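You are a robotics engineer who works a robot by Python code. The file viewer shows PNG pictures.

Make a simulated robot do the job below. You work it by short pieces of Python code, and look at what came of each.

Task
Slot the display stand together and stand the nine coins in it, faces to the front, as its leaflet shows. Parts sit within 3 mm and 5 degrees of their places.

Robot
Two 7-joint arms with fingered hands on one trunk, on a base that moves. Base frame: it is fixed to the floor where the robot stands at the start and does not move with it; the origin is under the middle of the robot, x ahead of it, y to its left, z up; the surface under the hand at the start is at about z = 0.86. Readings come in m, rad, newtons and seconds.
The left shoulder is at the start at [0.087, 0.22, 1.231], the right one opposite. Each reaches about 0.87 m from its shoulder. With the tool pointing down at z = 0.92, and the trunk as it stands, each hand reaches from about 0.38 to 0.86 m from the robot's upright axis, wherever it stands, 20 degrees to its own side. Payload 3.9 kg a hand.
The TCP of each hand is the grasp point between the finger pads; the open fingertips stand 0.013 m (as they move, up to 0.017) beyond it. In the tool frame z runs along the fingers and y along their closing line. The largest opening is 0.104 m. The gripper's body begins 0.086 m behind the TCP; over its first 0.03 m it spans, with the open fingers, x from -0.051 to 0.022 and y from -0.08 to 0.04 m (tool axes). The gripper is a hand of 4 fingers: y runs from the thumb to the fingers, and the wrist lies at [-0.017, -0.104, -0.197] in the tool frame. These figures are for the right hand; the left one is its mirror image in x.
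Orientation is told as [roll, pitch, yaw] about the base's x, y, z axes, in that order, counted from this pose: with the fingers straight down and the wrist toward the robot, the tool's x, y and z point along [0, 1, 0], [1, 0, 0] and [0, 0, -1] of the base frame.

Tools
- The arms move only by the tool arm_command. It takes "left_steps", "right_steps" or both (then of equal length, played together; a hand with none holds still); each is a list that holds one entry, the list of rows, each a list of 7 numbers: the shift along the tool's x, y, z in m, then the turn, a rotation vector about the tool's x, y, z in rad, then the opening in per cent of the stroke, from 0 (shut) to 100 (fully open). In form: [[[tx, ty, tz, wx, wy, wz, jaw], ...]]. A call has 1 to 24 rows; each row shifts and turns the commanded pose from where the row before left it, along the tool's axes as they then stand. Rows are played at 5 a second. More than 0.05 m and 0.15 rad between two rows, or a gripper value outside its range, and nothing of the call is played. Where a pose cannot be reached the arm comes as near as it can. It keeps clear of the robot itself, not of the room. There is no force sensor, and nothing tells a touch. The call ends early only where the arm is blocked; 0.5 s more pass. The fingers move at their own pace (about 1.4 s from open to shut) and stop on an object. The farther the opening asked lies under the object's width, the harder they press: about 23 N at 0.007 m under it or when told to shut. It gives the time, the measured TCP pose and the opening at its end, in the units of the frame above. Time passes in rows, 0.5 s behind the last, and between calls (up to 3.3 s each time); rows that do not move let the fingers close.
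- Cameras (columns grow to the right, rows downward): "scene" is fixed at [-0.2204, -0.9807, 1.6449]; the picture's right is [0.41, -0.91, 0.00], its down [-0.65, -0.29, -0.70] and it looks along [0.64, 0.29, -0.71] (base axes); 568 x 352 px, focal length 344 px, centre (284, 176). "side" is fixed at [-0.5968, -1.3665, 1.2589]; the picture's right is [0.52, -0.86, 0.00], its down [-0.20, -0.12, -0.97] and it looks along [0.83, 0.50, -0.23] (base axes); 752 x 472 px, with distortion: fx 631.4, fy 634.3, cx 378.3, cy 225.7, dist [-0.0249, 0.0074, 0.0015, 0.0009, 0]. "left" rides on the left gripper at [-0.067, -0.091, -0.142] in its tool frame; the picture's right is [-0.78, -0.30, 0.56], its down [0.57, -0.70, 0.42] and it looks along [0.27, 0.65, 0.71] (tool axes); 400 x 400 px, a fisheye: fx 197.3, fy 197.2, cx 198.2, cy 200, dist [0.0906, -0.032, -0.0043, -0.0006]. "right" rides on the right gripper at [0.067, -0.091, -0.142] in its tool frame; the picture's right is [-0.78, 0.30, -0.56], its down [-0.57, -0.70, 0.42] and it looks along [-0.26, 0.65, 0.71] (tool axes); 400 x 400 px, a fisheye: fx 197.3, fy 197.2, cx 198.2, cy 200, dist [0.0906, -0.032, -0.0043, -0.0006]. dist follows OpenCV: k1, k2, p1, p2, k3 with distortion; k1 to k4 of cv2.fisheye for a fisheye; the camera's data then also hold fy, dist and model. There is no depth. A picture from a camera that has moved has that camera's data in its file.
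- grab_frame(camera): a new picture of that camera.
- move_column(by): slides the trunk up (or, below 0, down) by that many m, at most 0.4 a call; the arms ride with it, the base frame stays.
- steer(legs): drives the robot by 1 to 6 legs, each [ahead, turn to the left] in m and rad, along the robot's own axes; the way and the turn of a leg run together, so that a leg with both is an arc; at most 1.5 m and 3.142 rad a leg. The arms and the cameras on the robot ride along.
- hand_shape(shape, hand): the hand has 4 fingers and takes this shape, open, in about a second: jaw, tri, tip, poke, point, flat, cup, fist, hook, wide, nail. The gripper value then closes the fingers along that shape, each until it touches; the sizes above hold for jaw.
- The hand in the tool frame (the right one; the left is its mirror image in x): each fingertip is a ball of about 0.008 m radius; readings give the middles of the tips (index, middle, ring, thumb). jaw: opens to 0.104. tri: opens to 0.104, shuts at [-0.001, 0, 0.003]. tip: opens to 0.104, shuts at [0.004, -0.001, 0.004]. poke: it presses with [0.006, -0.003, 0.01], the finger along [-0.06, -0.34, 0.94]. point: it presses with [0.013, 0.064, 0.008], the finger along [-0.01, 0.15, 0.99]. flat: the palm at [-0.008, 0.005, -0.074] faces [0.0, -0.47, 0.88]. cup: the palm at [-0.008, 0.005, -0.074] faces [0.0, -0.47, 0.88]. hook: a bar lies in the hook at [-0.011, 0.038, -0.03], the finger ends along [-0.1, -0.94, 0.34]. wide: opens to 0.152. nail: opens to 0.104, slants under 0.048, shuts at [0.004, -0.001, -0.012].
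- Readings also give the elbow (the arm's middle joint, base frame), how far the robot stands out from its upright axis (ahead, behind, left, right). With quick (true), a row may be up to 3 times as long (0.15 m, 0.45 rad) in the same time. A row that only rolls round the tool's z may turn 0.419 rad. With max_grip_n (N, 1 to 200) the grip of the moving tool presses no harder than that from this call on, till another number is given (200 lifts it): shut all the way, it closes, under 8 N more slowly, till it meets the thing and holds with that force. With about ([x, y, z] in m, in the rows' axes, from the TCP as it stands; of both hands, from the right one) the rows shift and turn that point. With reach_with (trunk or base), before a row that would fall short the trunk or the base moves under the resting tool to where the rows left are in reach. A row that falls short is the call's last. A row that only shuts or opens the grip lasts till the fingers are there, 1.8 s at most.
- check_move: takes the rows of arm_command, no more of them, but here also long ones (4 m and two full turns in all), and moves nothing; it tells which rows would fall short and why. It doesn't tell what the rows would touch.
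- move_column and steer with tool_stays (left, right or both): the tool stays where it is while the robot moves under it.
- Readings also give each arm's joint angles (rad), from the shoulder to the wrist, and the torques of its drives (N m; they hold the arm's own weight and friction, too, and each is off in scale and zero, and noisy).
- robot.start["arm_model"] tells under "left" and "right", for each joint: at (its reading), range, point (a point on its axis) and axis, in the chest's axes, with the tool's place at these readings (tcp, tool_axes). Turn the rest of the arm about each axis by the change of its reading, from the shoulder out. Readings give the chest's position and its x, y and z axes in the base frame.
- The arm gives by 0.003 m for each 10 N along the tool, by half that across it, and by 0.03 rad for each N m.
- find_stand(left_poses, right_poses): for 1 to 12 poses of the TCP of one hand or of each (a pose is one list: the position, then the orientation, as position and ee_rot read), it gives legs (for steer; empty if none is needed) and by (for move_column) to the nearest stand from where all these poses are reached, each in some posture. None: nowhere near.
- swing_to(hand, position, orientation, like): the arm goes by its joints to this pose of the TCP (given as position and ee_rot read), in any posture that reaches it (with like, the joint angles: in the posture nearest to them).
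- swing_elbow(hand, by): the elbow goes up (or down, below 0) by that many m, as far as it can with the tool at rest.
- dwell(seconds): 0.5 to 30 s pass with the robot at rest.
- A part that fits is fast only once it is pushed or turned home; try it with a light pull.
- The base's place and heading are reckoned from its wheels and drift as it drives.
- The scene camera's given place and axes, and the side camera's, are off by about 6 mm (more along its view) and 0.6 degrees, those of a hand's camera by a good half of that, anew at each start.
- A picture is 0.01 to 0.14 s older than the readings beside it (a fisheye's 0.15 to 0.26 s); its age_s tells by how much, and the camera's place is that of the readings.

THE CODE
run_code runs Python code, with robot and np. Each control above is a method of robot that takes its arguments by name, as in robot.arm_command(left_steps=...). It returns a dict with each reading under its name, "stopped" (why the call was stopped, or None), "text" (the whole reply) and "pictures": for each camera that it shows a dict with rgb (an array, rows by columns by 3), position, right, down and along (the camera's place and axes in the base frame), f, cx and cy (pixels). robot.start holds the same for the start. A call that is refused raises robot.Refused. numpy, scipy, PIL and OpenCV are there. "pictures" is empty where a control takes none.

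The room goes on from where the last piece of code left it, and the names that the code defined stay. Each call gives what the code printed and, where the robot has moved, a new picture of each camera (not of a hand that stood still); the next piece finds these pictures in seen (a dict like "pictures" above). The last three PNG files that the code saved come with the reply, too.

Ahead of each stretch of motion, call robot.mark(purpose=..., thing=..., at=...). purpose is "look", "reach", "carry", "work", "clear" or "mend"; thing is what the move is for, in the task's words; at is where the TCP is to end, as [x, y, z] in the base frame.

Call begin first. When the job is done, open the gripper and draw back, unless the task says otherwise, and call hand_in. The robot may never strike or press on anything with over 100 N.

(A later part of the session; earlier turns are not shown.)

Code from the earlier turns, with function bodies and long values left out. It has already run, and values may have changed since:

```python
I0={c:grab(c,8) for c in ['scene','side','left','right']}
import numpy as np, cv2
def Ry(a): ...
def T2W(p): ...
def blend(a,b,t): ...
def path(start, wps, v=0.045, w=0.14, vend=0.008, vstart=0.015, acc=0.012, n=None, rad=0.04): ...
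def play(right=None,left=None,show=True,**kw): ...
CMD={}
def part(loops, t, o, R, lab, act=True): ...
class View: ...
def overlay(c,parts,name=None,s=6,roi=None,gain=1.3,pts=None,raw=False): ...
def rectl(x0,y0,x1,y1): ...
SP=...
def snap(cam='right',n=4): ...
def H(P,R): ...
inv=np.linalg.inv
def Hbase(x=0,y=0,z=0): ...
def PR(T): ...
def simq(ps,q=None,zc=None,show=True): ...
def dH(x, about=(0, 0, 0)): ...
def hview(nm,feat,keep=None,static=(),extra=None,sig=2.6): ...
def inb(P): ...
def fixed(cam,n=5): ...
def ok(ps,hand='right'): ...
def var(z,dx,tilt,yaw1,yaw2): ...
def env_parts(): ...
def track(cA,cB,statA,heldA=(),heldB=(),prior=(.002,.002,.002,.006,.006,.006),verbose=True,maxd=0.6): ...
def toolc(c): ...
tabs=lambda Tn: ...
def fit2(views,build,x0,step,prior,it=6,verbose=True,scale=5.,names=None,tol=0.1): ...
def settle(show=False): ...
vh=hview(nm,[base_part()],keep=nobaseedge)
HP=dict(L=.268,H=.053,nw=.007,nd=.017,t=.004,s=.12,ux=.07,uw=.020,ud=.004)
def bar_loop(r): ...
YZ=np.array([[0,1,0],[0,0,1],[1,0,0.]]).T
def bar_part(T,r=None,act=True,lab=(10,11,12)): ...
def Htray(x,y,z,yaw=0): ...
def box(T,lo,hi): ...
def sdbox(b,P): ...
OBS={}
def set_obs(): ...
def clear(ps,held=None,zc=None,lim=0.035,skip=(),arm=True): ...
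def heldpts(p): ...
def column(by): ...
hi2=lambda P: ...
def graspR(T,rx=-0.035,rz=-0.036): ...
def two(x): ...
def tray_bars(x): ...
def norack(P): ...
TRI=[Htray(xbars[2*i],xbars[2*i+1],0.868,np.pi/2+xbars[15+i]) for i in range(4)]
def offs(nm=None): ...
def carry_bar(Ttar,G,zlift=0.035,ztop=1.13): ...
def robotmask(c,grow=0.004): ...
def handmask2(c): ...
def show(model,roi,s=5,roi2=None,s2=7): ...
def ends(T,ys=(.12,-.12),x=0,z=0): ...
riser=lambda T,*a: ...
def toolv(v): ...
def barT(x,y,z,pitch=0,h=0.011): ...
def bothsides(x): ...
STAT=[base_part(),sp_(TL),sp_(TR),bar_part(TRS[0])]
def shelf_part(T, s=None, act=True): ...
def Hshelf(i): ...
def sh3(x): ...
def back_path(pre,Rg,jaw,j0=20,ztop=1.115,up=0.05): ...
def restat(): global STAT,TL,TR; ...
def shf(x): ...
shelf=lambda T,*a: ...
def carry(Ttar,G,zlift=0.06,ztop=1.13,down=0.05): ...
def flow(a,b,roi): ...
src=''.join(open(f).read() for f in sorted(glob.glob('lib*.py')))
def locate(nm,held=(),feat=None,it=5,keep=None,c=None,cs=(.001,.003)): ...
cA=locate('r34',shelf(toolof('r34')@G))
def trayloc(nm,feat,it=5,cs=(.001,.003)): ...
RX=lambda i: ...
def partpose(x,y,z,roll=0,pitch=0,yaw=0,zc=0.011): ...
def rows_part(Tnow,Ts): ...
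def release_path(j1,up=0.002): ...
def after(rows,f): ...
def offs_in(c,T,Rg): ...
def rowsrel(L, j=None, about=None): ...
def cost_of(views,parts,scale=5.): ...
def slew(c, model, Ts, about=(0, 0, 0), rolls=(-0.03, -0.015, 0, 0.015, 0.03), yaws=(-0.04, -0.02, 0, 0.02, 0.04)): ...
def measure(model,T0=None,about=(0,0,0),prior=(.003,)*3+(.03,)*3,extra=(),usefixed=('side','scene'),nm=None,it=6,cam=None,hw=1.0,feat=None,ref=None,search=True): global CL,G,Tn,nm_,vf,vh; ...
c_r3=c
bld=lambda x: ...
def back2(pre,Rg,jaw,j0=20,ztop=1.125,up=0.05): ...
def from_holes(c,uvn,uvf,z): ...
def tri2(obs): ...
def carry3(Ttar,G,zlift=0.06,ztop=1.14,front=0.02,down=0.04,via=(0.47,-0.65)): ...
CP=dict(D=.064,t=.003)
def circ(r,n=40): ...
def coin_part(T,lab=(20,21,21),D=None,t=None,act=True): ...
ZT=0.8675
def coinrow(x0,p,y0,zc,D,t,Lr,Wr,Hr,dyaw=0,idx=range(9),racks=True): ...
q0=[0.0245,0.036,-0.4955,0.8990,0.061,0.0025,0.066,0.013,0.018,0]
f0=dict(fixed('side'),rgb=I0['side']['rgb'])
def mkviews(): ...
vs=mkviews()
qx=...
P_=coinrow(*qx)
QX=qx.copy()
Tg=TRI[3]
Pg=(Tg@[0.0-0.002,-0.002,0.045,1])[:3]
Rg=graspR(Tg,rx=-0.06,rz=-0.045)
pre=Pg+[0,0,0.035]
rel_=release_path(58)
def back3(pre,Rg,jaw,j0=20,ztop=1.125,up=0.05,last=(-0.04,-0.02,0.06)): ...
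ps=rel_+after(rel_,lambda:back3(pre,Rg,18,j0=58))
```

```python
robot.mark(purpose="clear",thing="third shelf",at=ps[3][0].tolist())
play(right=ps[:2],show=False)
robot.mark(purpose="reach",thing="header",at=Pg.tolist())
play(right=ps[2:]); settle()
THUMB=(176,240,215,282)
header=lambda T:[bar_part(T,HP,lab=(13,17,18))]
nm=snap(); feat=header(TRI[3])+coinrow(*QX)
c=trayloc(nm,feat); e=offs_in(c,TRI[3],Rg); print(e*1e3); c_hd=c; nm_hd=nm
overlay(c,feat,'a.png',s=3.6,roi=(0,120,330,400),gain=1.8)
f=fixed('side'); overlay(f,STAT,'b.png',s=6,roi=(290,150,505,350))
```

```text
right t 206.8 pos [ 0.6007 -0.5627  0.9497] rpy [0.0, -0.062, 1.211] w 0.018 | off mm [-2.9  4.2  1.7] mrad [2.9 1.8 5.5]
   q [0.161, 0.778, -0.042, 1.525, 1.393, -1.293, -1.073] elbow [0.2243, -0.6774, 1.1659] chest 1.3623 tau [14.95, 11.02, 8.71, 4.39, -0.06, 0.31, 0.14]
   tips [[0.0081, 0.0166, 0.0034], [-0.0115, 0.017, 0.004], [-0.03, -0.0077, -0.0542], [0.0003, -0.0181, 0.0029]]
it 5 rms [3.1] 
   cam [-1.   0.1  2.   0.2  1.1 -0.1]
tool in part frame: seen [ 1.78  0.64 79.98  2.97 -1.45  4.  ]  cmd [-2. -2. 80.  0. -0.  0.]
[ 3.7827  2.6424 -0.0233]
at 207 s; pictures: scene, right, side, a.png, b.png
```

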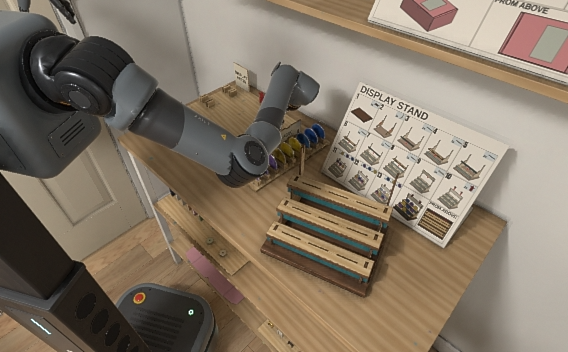

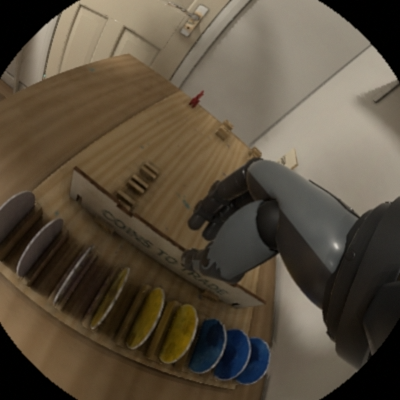

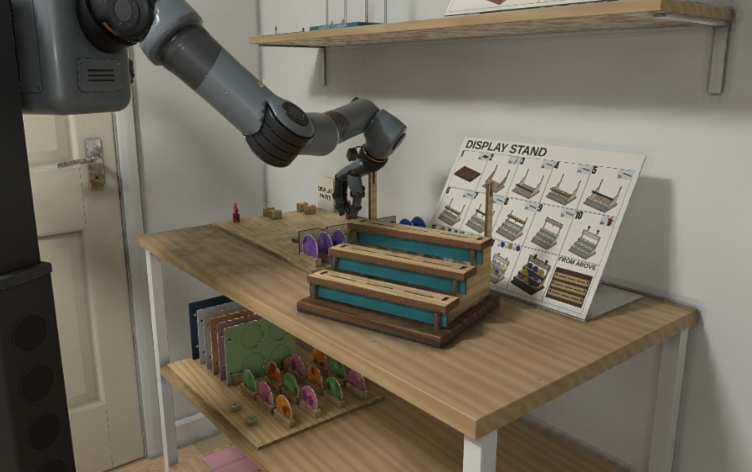

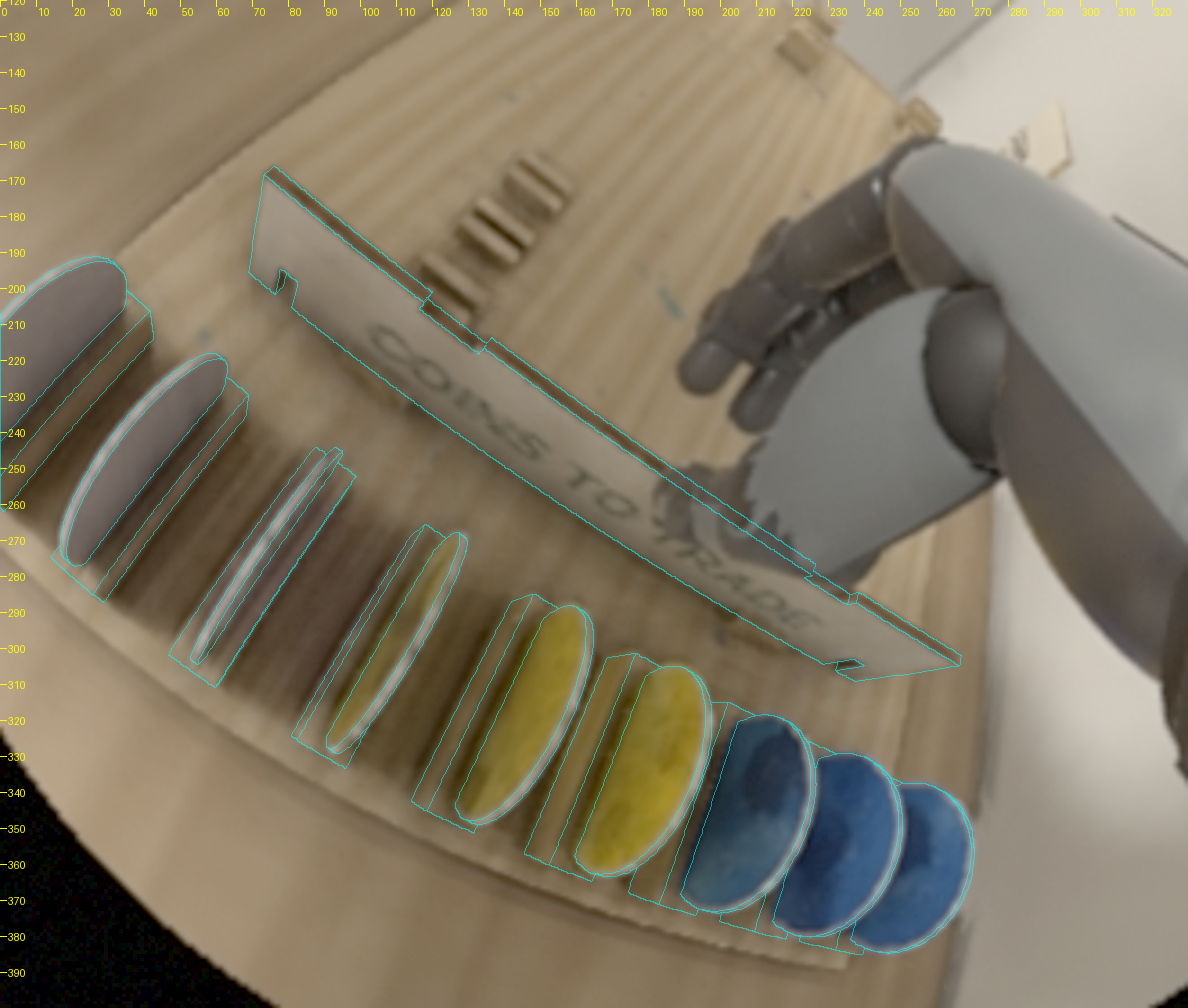

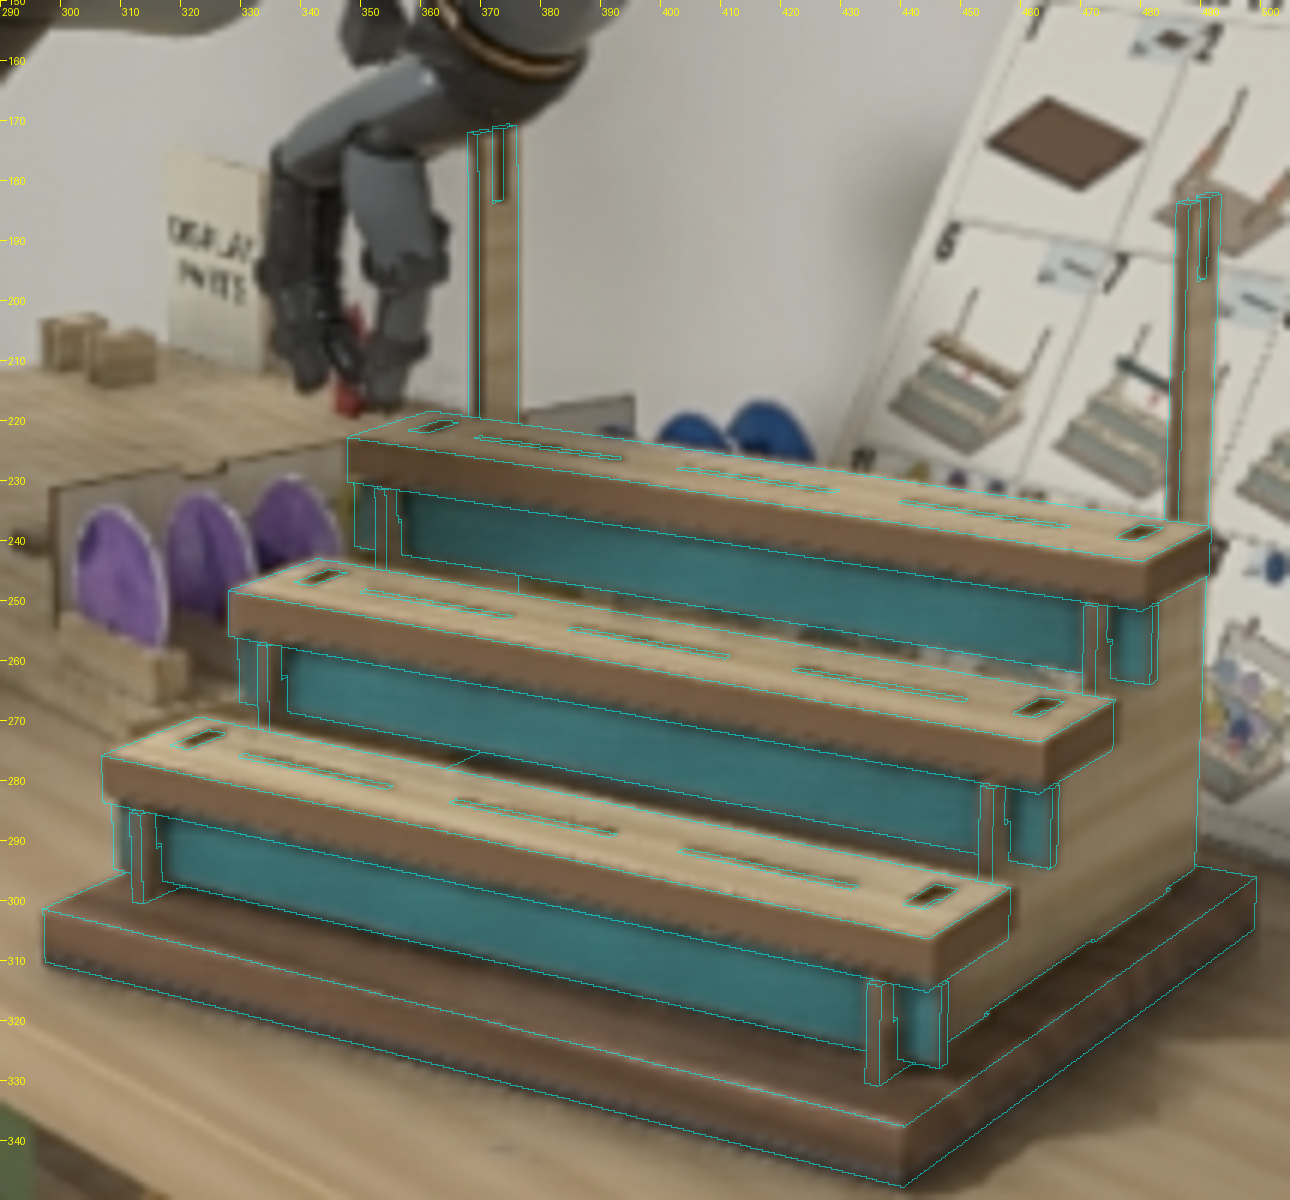

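```python
Pg=(TRI[3]@[-0.0032,-0.0024,0.045,1])[:3]
ps=path(CMD['right'],[(Pg+[0,0,0.012],Rg,18),(Pg,Rg,18)],v=0.014)+[(Pg,Rg,18),(Pg,Rg,0)]
robot.mark(purpose="reach",thing="header",at=Pg.tolist())
print(len(ps)); play(right=ps); settle()
THUMB=(181,236,215,274)
nm=snap(); v=hview(nm,coinrow(*QX)); v.mask=handmask2(v.c); v.cs=[.001]*3+[.003]*3
x,sd=fit2([v],lambda x:header(TRI[3]@dH(x)),np.zeros(6),[.0004]*3+[.003]*3,[.001,.001,.001,.005,.05,.01],it=7)
Tn=TRI[3]@dH(x); G=inv(toolc(v.c))@Tn; print(np.round(G,4))
overlay(v.c,header(Tn)+coinrow(*QX),'a.png',s=3.6,roi=(0,100,330,400),gain=1.8)
HX=0.0930
Gp=G@H([0,0,0.041],np.eye(3))@H([0,0,0],Ry(0.09-G[1,2]))@H([0,0,-0.041],np.eye(3)); print(np.round(Gp,3))
Tt_=Hbase(HX,-0.0010,0.208)
def carry4(Ttar,G,zlift,ztop,via=(0.46,-0.64),down=0.012,front=0.04):
    P0,R0_,j=CMD['right']; Ph,Rh=PR(Ttar@inv(G)); mid=lambda t:blend((P0,R0_,0),(Ph,Rh,0),t)[1]; fx=Hbase()[:3,0]
    a=P0+(np.array([via[0],via[1],0])-P0)*0.5; a[2]=(P0[2]+zlift+ztop)/2+0.01
    return [(P0+[0,0,zlift],R0_,j,0.025,0.03),(a,mid(0.2),j,None,0.06),(np.array([via[0],via[1],ztop]),mid(0.55),j,None,0.07),(Ph+[0,0,ztop-Ph[2]]-fx*front+[0,0.05,0],mid(0.95),j,None,0.06),(Ph+[0,0,down],Rh,j,None,0.02),(Ph,Rh,j,0.015)]
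OBS.pop('header')
ps=path(CMD['right'],carry4(Tt_,Gp,0.085,1.165))
clear(ps,heldpts(header(Gp)[0]))
```

```text
5
right t 209.7 pos [ 0.601  -0.5662  0.9137] rpy [0.001, -0.062, 1.21] w 0.0 | off mm [-2.4  2.   0.7] mrad [3.2 2.7 4.6]
   q [0.173, 0.742, -0.072, 1.433, 1.382, -1.251, -1.148] elbow [0.2291, -0.6687, 1.1592] chest 1.3623 tau [15.65, 10.13, 8.79, 4.73, -0.12, 0.36, 0.18]
   tips [[0.0072, 0.0075, 0.0035], [-0.0108, 0.0062, 0.0036], [-0.0303, -0.0076, -0.0591], [-0.001, -0.0085, 0.0025]]
it 7 rms [3.6] 0.63(0.24) 0.91(0.21) 1.16(0.29) 2.52(2.19) -24.31(6.02) -4.35(1.83)
   cam [ 0.8 -0.  -0.2  3.1 -4.7  4. ]
[[-0.0549  0.9985  0.0062 -0.0007]
 [ 0.9978  0.0546  0.0383 -0.0021]
 [ 0.0379  0.0083 -0.9992  0.0453]
 [ 0.      0.      0.      1.    ]]
[[-0.055  0.998  0.003 -0.001]
 [ 0.994  0.055  0.09  -0.004]
 [ 0.089  0.008 -0.996  0.045]
 [ 0.     0.     0.     1.   ]]
rows 16 near: {'hand/coinsA': (17, 1), 'hand/coinsB': (8, 1), 'part/table': (12, 1), 'part/coinsB': (31, 3), 'arm/postL': (31, 1), 'wrist/wallshelf': (10, 6), 'part/postL': (8, 16), 'part/postR': (8, 16)}
   min wrist-shoulder 0.339 max 0.561
at 210 s; pictures: scene, right, side, a.png
```

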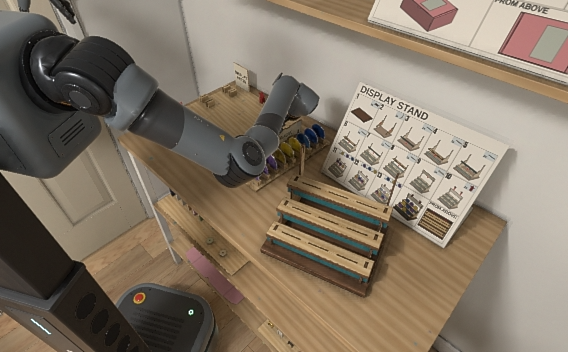

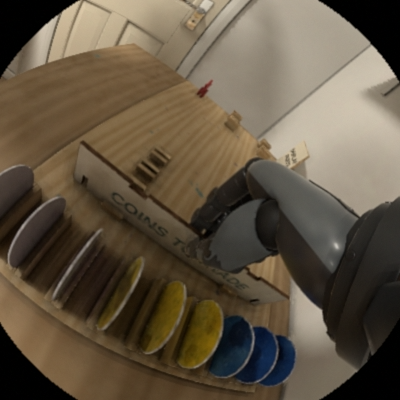

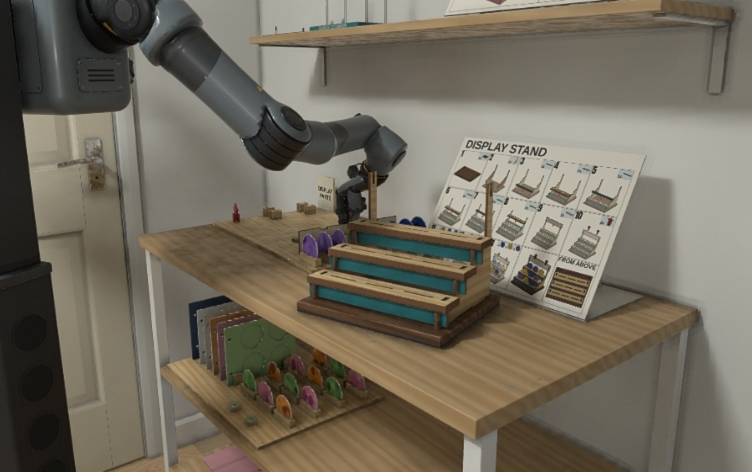

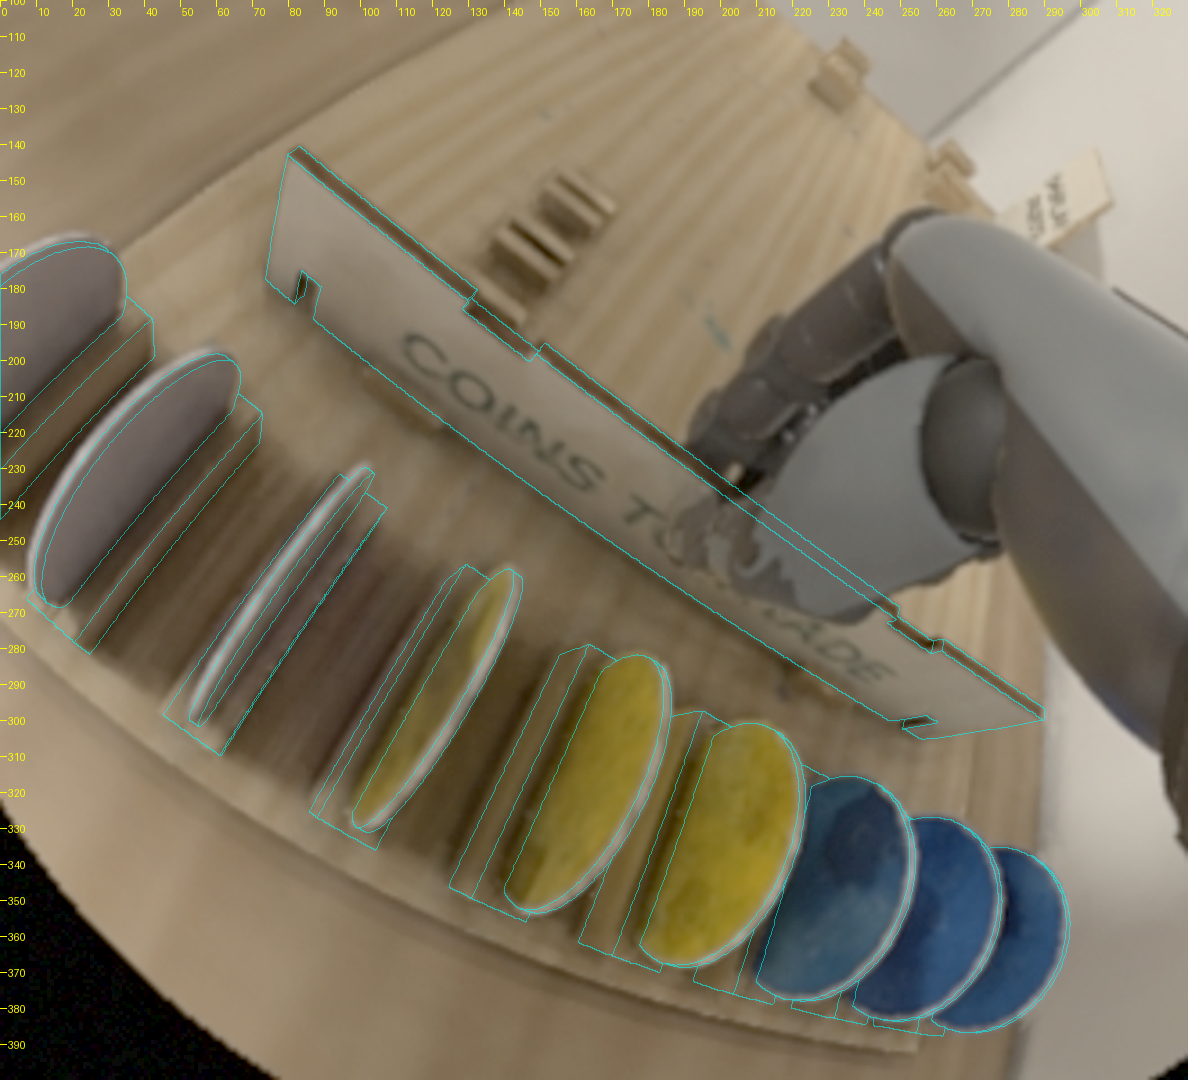

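```python
def carry4(Ttar,G,zlift,ztop,via=(0.43,-0.63),down=0.012,front=0.05,za=None):
    P0,R0_,j=CMD['right']; Ph,Rh=PR(Ttar@inv(G)); mid=lambda t:blend((P0,R0_,0),(Ph,Rh,0),t)[1]; fx=Hbase()[:3,0]
    a=P0+(np.array([via[0],via[1],0])-P0)*0.55; a[2]=za or (P0[2]+zlift+ztop)/2-0.01
    return [(P0+[0,0,zlift],R0_,j,0.025,0.03),(a,mid(0.25),j,None,0.06),(np.array([via[0],via[1],ztop-0.01]),mid(0.6),j,None,0.07),(Ph+[0,0,ztop-Ph[2]]-fx*front+[0,0.06,0],mid(0.95),j,None,0.06),(Ph+[0,0,down],Rh,j,None,0.02),(Ph,Rh,j,0.015)]
Gp=G@H([0,0,0.041],np.eye(3))@H([0,0,0],Ry(0.05-G[1,2]))@H([0,0,-0.041],np.eye(3))
ps=path(CMD['right'],carry4(Tt_,Gp,0.085,1.16))
clear(ps,heldpts(header(Gp)[0])); print(len(ps))
Q=simq(ps,show=False); print(np.round(np.array(Q)[::2],2)); print([j['range'] for j in robot.start['arm_model']['right']['joints']] if 'joints' in robot.start['arm_model']['right'] else robot.start['arm_model']['right'].keys())
ok(ps)
```

```text
rows 16 near: {'hand/coinsA': (17, 1), 'hand/coinsB': (8, 1), 'part/table': (12, 1), 'part/coinsB': (32, 3), 'arm/postL': (31, 1), 'wrist/wallshelf': (35, 5), 'part/postL': (8, 16), 'part/postR': (8, 16)}
   min wrist-shoulder 0.315 max 0.561
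16
[[ 0.16  0.77 -0.05  1.48  1.39 -1.27 -1.11]
 [ 0.14  0.82  0.    1.61  1.41 -1.33 -1.  ]
 [-0.13  0.88  0.21  1.95  1.41 -1.31 -0.74]
 [-0.44  0.85  0.49  2.27  1.35 -1.3  -0.44]
 [-0.62  0.74  0.74  2.48  1.31 -1.35 -0.21]
 [-0.72  0.63  0.95  2.44  1.33 -1.39 -0.2 ]
 [-0.73  0.63  1.06  2.28  1.32 -1.39 -0.21]
 [-0.64  0.75  0.99  2.06  1.27 -1.34 -0.23]]
dict_keys(['at', 'range', 'point', 'axis', 'slides', 'tcp', 'tool_axes'])
at 210 s; pictures: scene, side
```

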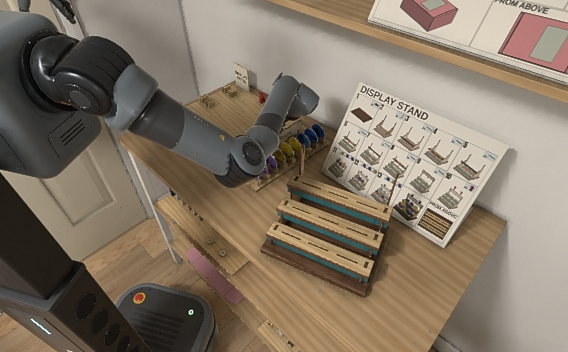

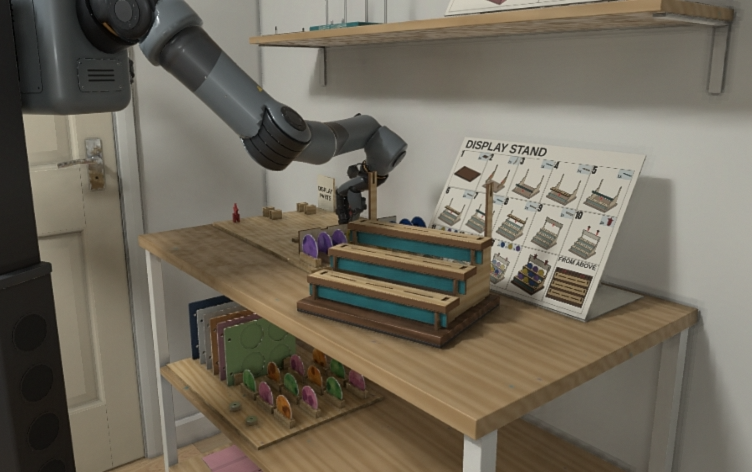

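```python
print(robot.start['arm_model']['right']['range']); i=src.find('def ok'); print(src[i:i+500].split('\ndef ')[0])
for via in [(0.45,-0.66),(0.46,-0.68)]:
    ps=path(CMD['right'],carry4(Tt_,Gp,0.085,1.16,via=via,front=0.02))
    clear(ps,heldpts(header(Gp)[0])); Q=np.array(simq(ps,show=False)); print(np.round(Q.min(0),2),np.round(Q.max(0),2))
```

```text
[[-1.15192, 2.96706], [-0.40143, 2.56563], [-2.56563, 2.56563], [0.03491, 2.51327], [-2.86234, 2.86234], [-2.00713, 2.00713], [-3.00197, 3.00197]]

rows 15 near: {'hand/coinsA': (17, 1), 'hand/coinsB': (8, 1), 'part/table': (13, 1), 'part/coinsB': (32, 3), 'arm/postL': (31, 1), 'wrist/wallshelf': (28, 6), 'part/postL': (8, 15), 'part/postR': (8, 15)}
   min wrist-shoulder 0.348 max 0.561
[-0.68  0.68 -0.05  1.48  1.25 -1.39 -1.11] [ 0.16  0.89  1.01  2.37  1.42 -1.27 -0.18]
rows 15 near: {'hand/coinsA': (17, 1), 'hand/coinsB': (8, 1), 'part/table': (12, 1), 'part/coinsB': (32, 3), 'arm/postL': (31, 1), 'wrist/wallshelf': (23, 6), 'part/postL': (8, 15), 'part/postR': (8, 15)}
   min wrist-shoulder 0.362 max 0.561
[-0.68  0.68 -0.05  1.48  1.25 -1.39 -1.11] [ 0.16  0.9   1.01  2.32  1.43 -1.27 -0.19]
at 210 s; pictures: none, as the robot has not moved
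```

```python
ps=path(CMD['right'],carry4(Tt_,Gp,0.085,1.16,via=(0.45,-0.66),front=0.02),v=0.04)
robot.mark(purpose="carry",thing="header",at=ps[-1][0].tolist())
print(len(ps)); play(right=ps); settle(); G=Gp
x=measure(header,prior=(.003,)*3+(.03,.08,.03),about=(0,0,0.041)); print(ends(Tn,z=0.017)); print(np.round(G,4))
show(header,[(55,125,145,235),(215,250,305,335)],7.5,(345,120,530,245))
```

```text
16
right t 213.9 pos [ 0.4074 -0.8574  1.134 ] rpy [0.006, -0.049, 0.008] w 0.0 | off mm [-2.9  2.8  2. ] mrad [0.5 1.  6.6]
   q [-0.592, 0.71, 0.981, 2.049, 1.23, -1.368, -0.262] elbow [0.0146, -0.7063, 1.1963] chest 1.362 tau [-1.17, 11.52, 10.2, 3.34, -0.63, 0.81, 0.11]
   tips [[0.0072, 0.0075, 0.0035], [-0.0108, 0.0062, 0.0036], [-0.029, -0.0035, -0.0645], [-0.0005, -0.0077, 0.0011]]
slew 0 -40
it 5 rms [3.2] 
   cam [-0.3 -1.5 -0.2  0.4 -2.2  2.8]
pred [ 89.94   2.33 210.95   0.05   0.86 -42.65] tool-reading [0.8 1.1 0.7]
it 5 rms [3.7, 6.6, 4.7] 0.87(0.06) 0.15(0.06) -0.84(0.08) -2.79(0.60) 33.46(1.00) -2.14(0.44)
pose [ 89.44   2.39 210.14  -2.02  34.37 -44.78]
[[95.4, 122.3, 226.8], [84.7, -117.5, 227.5]]
[[-0.0971  0.9953  0.0051 -0.0006]
 [ 0.9918  0.0964  0.0835 -0.0031]
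 [ 0.0826  0.0132 -0.9965  0.046 ]
 [ 0.      0.      0.      1.    ]]
at 214 s; pictures: scene, right, side, a.png, b.png
```

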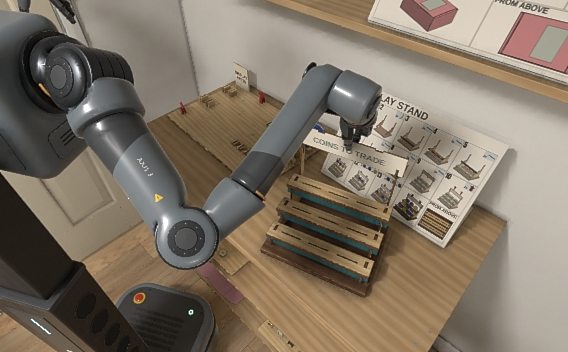

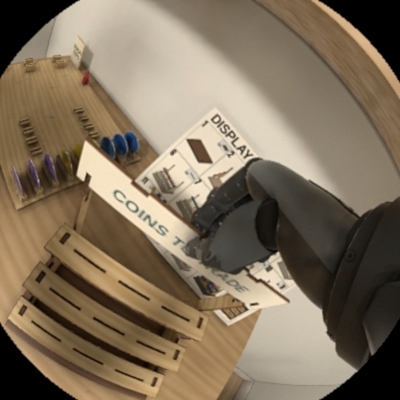

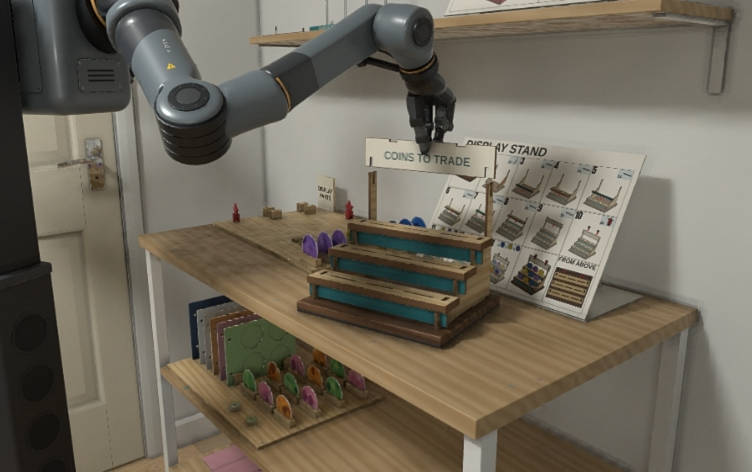

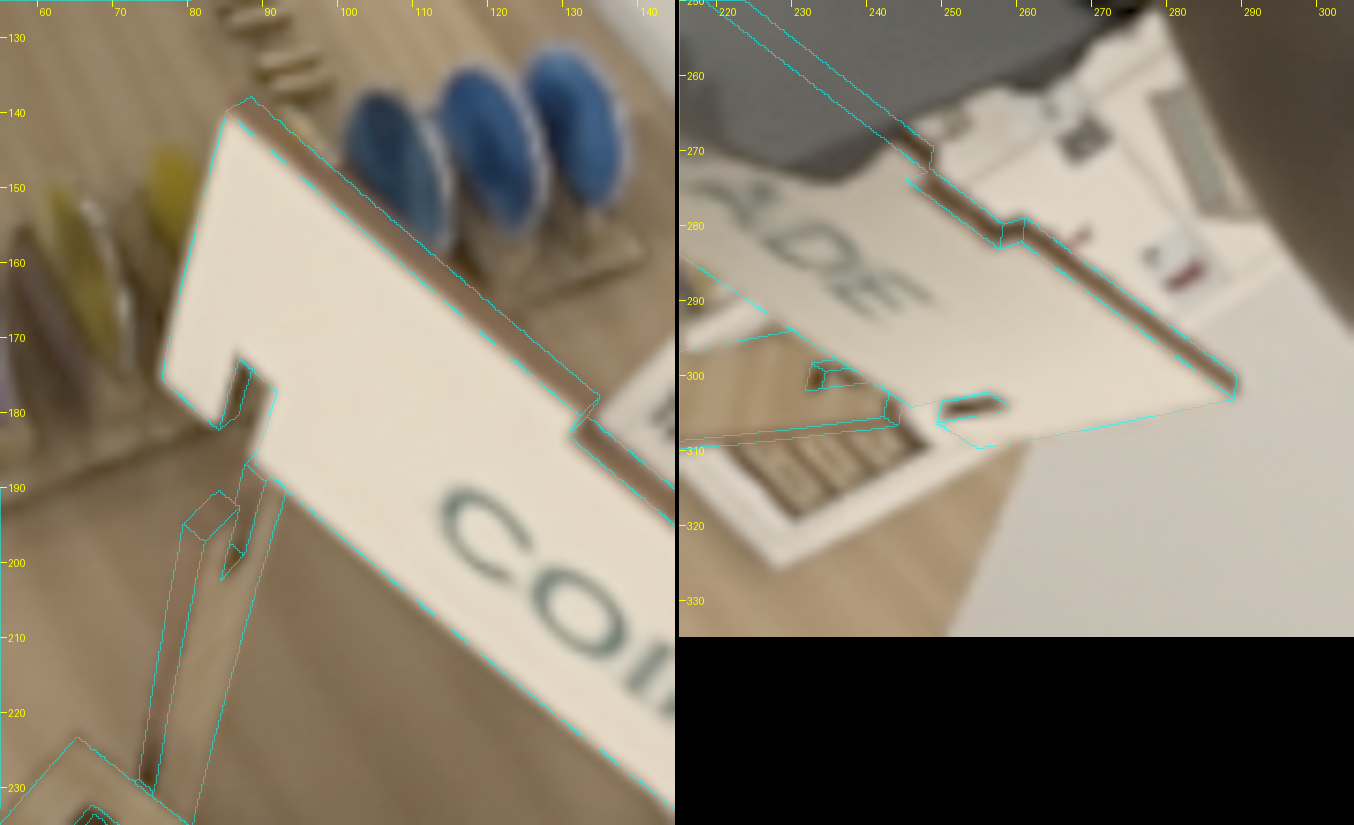

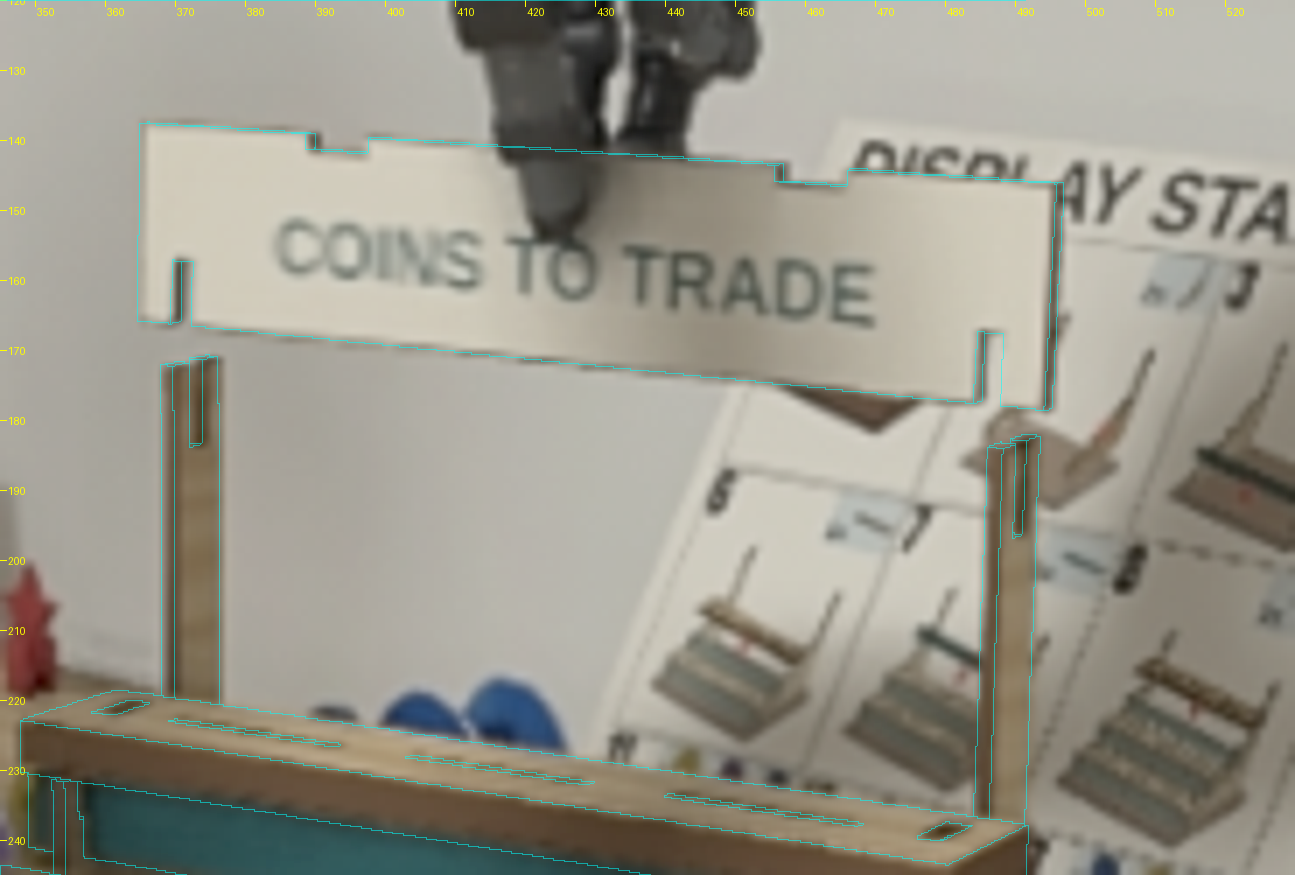

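```python
print(SP, HP)
def post_part(y,dx=0,dy=0,dz=0,nx=0.1829,nd=0.023,nw=0.006,p0=0.1722,p1=0.1941):
    Hh=0.2003+dz; L=[(p0,0.125),(p1,0.125),(p1,Hh),(nx+nw/2,Hh),(nx+nw/2,Hh-nd),(nx-nw/2,Hh-nd),(nx-nw/2,Hh),(p0,Hh)]
    T=Hbase(-0.0893+dx,y+dy,0); return part([L],0.004,T[:3,3],T[:3,:3]@np.array([[1,0,0],[0,0,1],[0,-1,0.]]).T,(4,5,6))
keep=lambda P:inb(P)[:,2]>0.135
statno=[STAT[0]]+STAT[3:]
print([ (p['lab'],len(p['loops'])) for p in STAT])
def mk(c,m,w=1): return View(c,statno+header(Tn),mask=m,keep=keep,w=w)
vs=[mk(vh.c,handmask2(vh.c)),mk(vf[0].c,vf[0].mask),mk(vf[1].c,vf[1].mask,0.6)]
xp,sd=fit2(vs,lambda x:[post_part(0.12,x[0],x[1],x[4],0.1829+x[5],x[6],x[7]),post_part(-0.12,x[2],x[3],x[4],0.1829+x[5],x[6],x[7])],[0,0,0,0,0,0,.023,.006],.0004,[.0015,.002,.0015,.002,.001,.001,.002,.001],it=6,names='dxL dyL dxR dyR dz nx nd nw'.split())
def hdr(T,L,Hh,nw,nd,ux,uw,ud): return [bar_part(T,dict(HP,L=L,H=Hh,nw=nw,nd=nd,ux=ux,uw=uw,ud=ud),lab=(13,17,18))]
Gk=G.copy()
xh=measure(hdr,nm=nm_,cam=CL,about=(0,0,0.041),search=False,extra=[(HP['L'],.002),(HP['H'],.002),(HP['nw'],.001),(HP['nd'],.002),(HP['ux'],.002),(HP['uw'],.002),(HP['ud'],.001)])
```

```text
{'L': np.float64(0.19407513312474398), 'p': np.float64(0.06039915109562978), 'h': np.float64(0.035094973310353855), 'h1': 0.0268, 'nx': np.float64(0.009672055715817238), 'nw': 0.006, 'nd': np.float64(0.011839659255743797), 'tx': np.float64(0.02961538043525561), 'tw': np.float64(0.015109032603725137), 'th': np.float64(0.011131845379184201), 'px': np.float64(0.17221344591297122), 'H': np.float64(0.20025457273258326), 'hx': np.float64(0.18290658152283754), 'hd': np.float64(0.0228952600337953), 'f0': 0.0204, 'f1': 0.0586, 'b0': 0.1258, 'b1': 0.1738, 'bd': 0.012, 't': 0.004} {'L': 0.27, 'H': 0.053, 'nw': 0.007, 'nd': 0.017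, 't': 0.0041, 's': 0.12, 'ux': 0.07, 'uw': 0.02, 'ud': 0.004}
[((5, 6, 6), 5), ((1, 2, 3), 1), ((1, 2, 3), 1), ((10, 11, 12), 1), ((14, 15, 15), 6), ((10, 11, 12), 1), ((14, 15, 15), 6), ((10, 11, 12), 1), ((14, 15, 15), 6)]
it 4 rms [3.4, 4.3, 5.9] dxL=1.09(0.43) dyL=-0.07(0.28) dxR=0.36(0.17) dyR=-0.14(0.09) dz=-0.49(0.25) nx=-0.81(0.26) nd=22.72(0.53) nw=6.67(0.42)
pred [ 89.44   2.39 210.14  -2.02  34.37 -44.78] tool-reading [0.8 1.1 0.7]
it 5 rms [3.5, 5.8, 4.4] -0.24(0.07) -0.09(0.05) 0.68(0.10) 2.77(0.61) 2.92(2.08) 2.37(0.51) 269.18(0.13) 52.57(0.14) 6.31(0.14) 17.25(0.17) 70.33(0.08) 18.26(0.16) 4.29(0.07)
pose [ 89.1    2.43 210.83   0.86  37.23 -42.46]
at 214 s; pictures: none, as the robot has not moved
```

```python
HP.update(L=.2692,H=.0526,nw=.0063,nd=.0172,ux=.0703,uw=.0183,ud=.0043); HX=0.0933
pp=lambda z,y=-0.0006,roll=0,yaw=0,x=HX-0.0003:partpose(x,y,z,roll,0,yaw,0.017)
Tmid=lambda a,b,t:H(*blend((a[:3,3],a[:3,:3],0),(b[:3,3],b[:3,:3],0),t)[:2])
ps=rows_part(Tn,[Tmid(Tn,pp(0.2045),0.55),pp(0.2045),pp(0.2025)])
robot.mark(purpose="carry",thing="header",at=ps[-1][0].tolist())
play(right=ps); settle()
x=measure(header,about=(0,0,0.041),ref=CL); print(ends(Tn),ends(Tn,z=0.017))
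show(header,[(55,125,145,235),(215,250,305,335)],7.5,(345,120,530,245))
```

```text
right t 215.3 pos [ 0.4109 -0.8596  1.1236] rpy [0.004, -0.084, 0.043] w 0.0 | off mm [-1.6  3.5 -0.2] mrad [ 2.   3.1 -0.9]
   q [-0.579, 0.691, 0.974, 2.025, 1.251, -1.337, -0.332] elbow [0.0137, -0.7004, 1.1905] chest 1.362 tau [-0.05, 12.71, 9.8, 3.8, -0.57, 0.74, 0.2]
   tips [[0.0072, 0.0075, 0.0035], [-0.0108, 0.0062, 0.0036], [-0.029, -0.0035, -0.0645], [-0.0005, -0.0077, 0.0011]]
slew 0 0
track n 36755 corr 0.97 [ 1.75 -2.15 -0.72 -0.14  0.83  0.72] +- [0.04 0.04 0.03 0.16 0.21 0.13]
it 2 rms [3.3] 
   cam [ 0.2  0.1  0.4 -0.6 -2.3  0.4]
pred [ 94.8    0.17 202.18   3.45   4.94   0.25] tool-reading [ 1.6 -0.1  2.3]
it 2 rms [3.7, 5.9, 4.6] -0.01(0.05) 0.09(0.05) -0.04(0.06) -1.55(0.52) -0.47(0.94) -1.16(0.41)
pose [ 94.81   0.19 202.14   1.9    4.47  -0.91]
[[94.9, 120.2, 202.4], [94.7, -119.8, 201.9]] [[95.0, 120.2, 219.4], [94.8, -119.8, 218.9]]
at 216 s; pictures: scene, right, side, a.png, b.png
```

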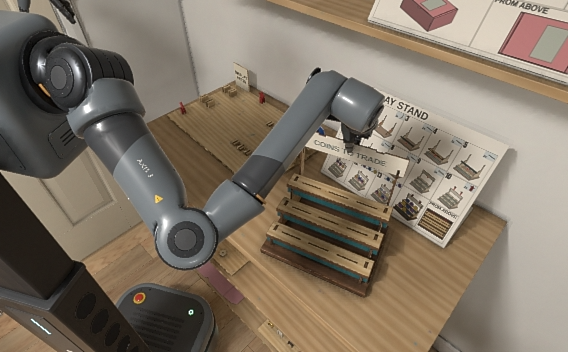

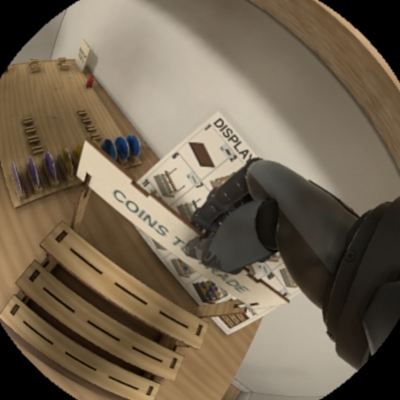

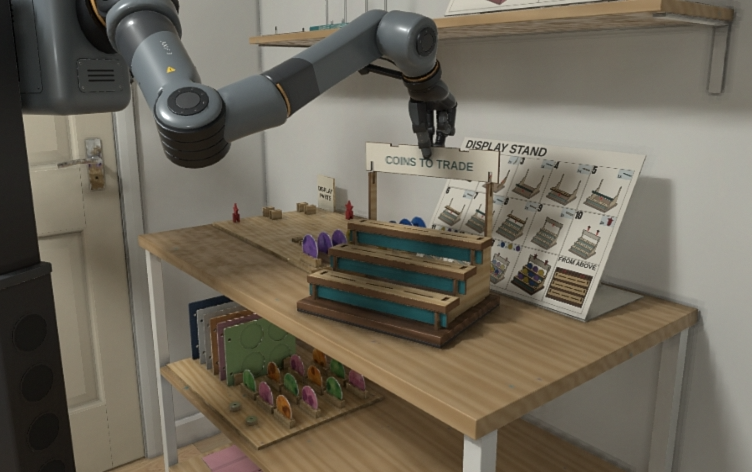

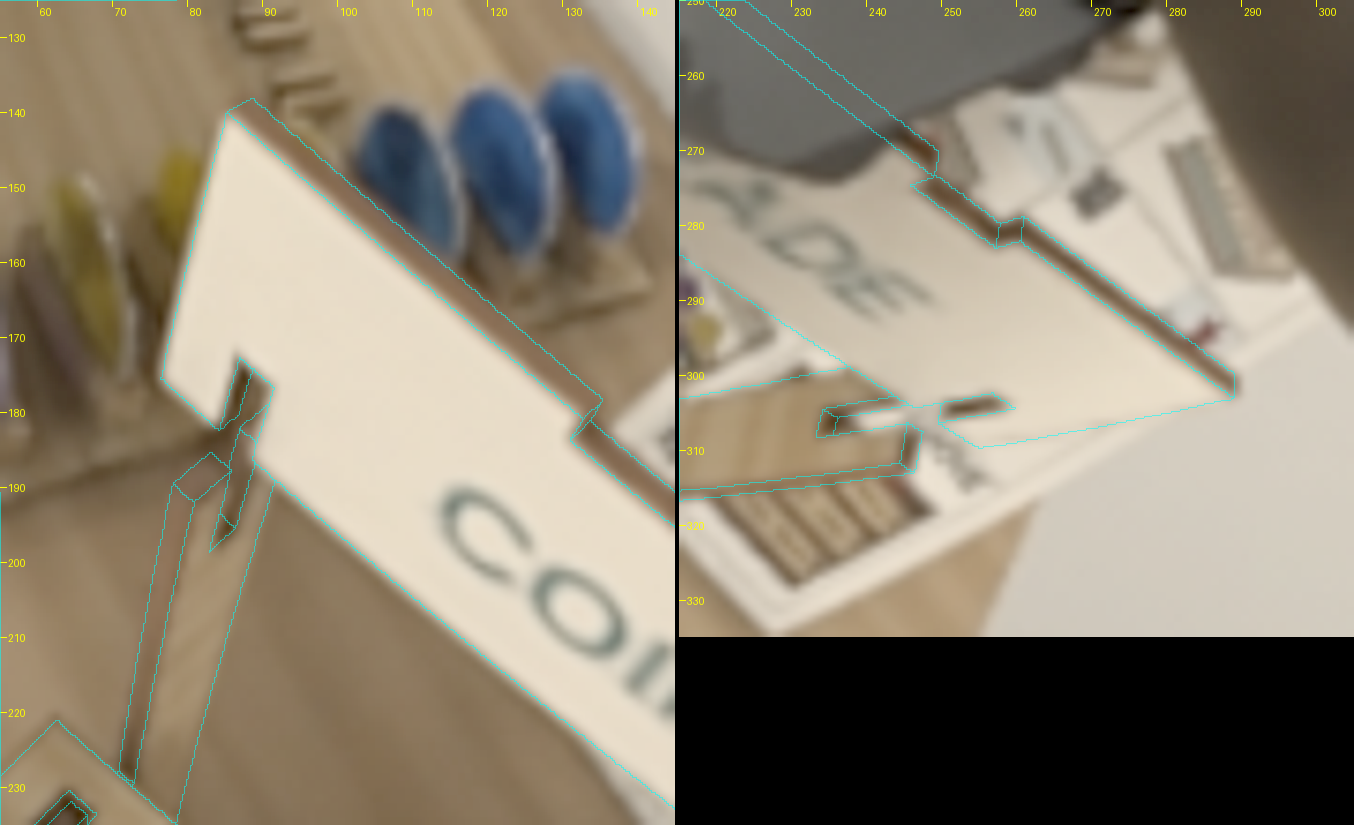

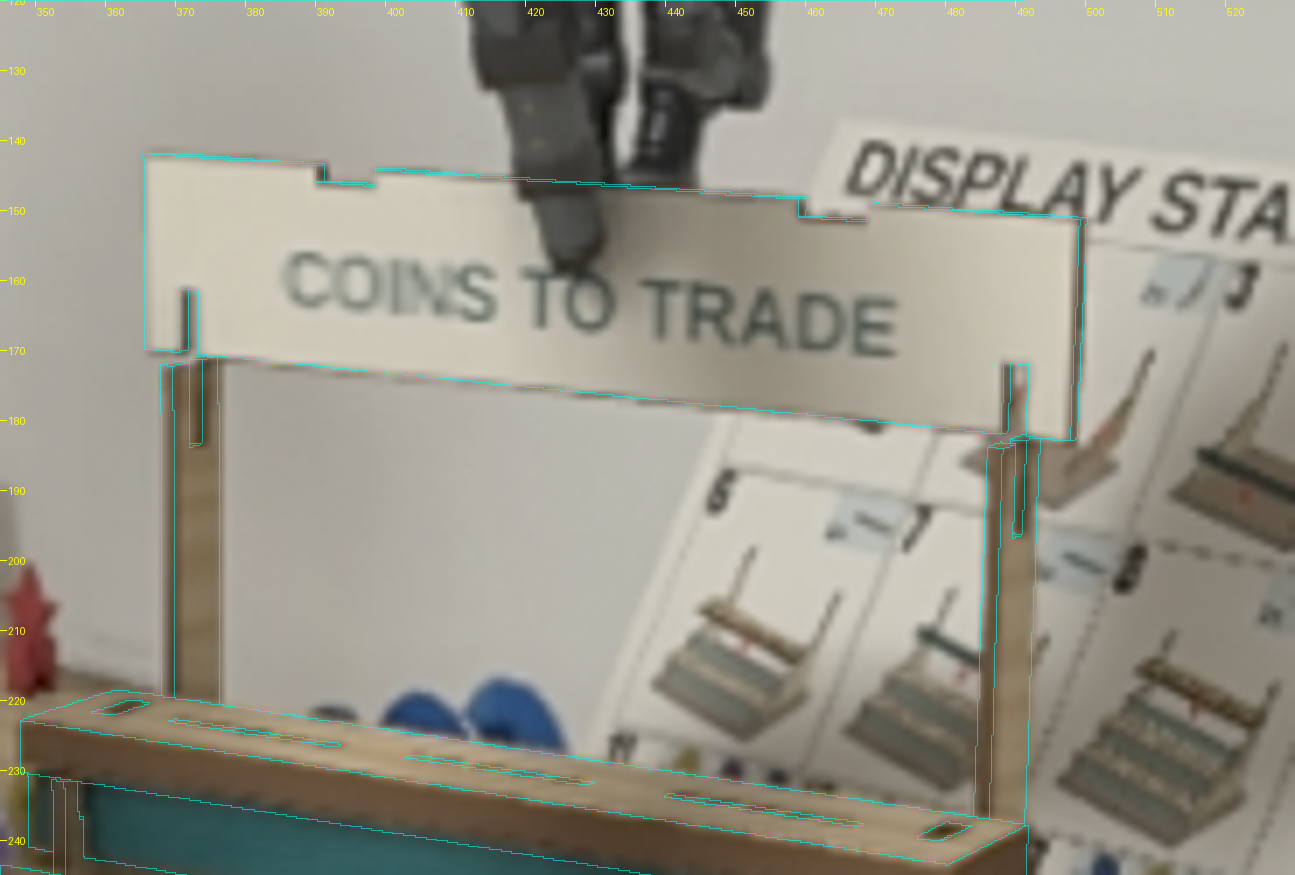

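```python
ps=rowsrel([(-1.2,-0.3,-1.5,-1,-2,0),(-1.4,-0.3,-7,-2,-4,0),(-1.4,-0.3,-13,-2,-4,0),(-1.4,-0.3,-17.8,-2,-4,0)],about=(Tn@[0,0,0.01,1])[:3])
robot.mark(purpose="carry",thing="header",at=ps[-1][0].tolist())
play(right=ps); settle()
x=measure(header,about=(0,0,0.041),ref=CL); print(ends(Tn),ends(Tn,z=0.017))
show(header,[(55,125,145,235),(215,250,305,335)],7.5,(345,120,530,245))
```

```text
right t 216.9 pos [ 0.4082 -0.86    1.1074] rpy [0.004, -0.084, 0.043] w 0.0 | off mm [-2.8  3.3  1.4] mrad [ 4.2  7.  -0.9]
   q [-0.583, 0.665, 0.948, 2.016, 1.234, -1.309, -0.356] elbow [0.0125, -0.696, 1.1864] chest 1.362 tau [-0.1, 11.66, 10.08, 4.01, -0.55, 0.78, 0.16]
   tips [[0.0072, 0.0075, 0.0035], [-0.0108, 0.0062, 0.0036], [-0.029, -0.0035, -0.0645], [-0.0011, -0.0077, 0.0031]]
slew 10 10
track n 38501 corr 0.96 [-0.56 -1.34  1.17 -0.32 -4.33  0.82] +- [0.04 0.03 0.02 0.14 0.18 0.12]
it 1 rms [3.1] 
   cam [ 0.   0.1  0.   0.1 -0.   0.3]
pred [ 92.87   0.27 184.94  12.28   4.63   9.07] tool-reading [ 1.5  0.9 -0.5]
it 3 rms [3.5, 5.8, 4.8] -0.24(0.06) -0.20(0.05) -0.21(0.07) 1.12(0.60) -1.29(0.94) 1.87(0.49)
pose [ 92.68   0.12 184.72  13.41   3.33  10.93]
[[91.4, 120.1, 186.3], [94.0, -119.9, 183.1]] [[91.4, 119.9, 203.3], [94.0, -120.1, 200.1]]
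at 217 s; pictures: scene, right, side, a.png, b.png
```

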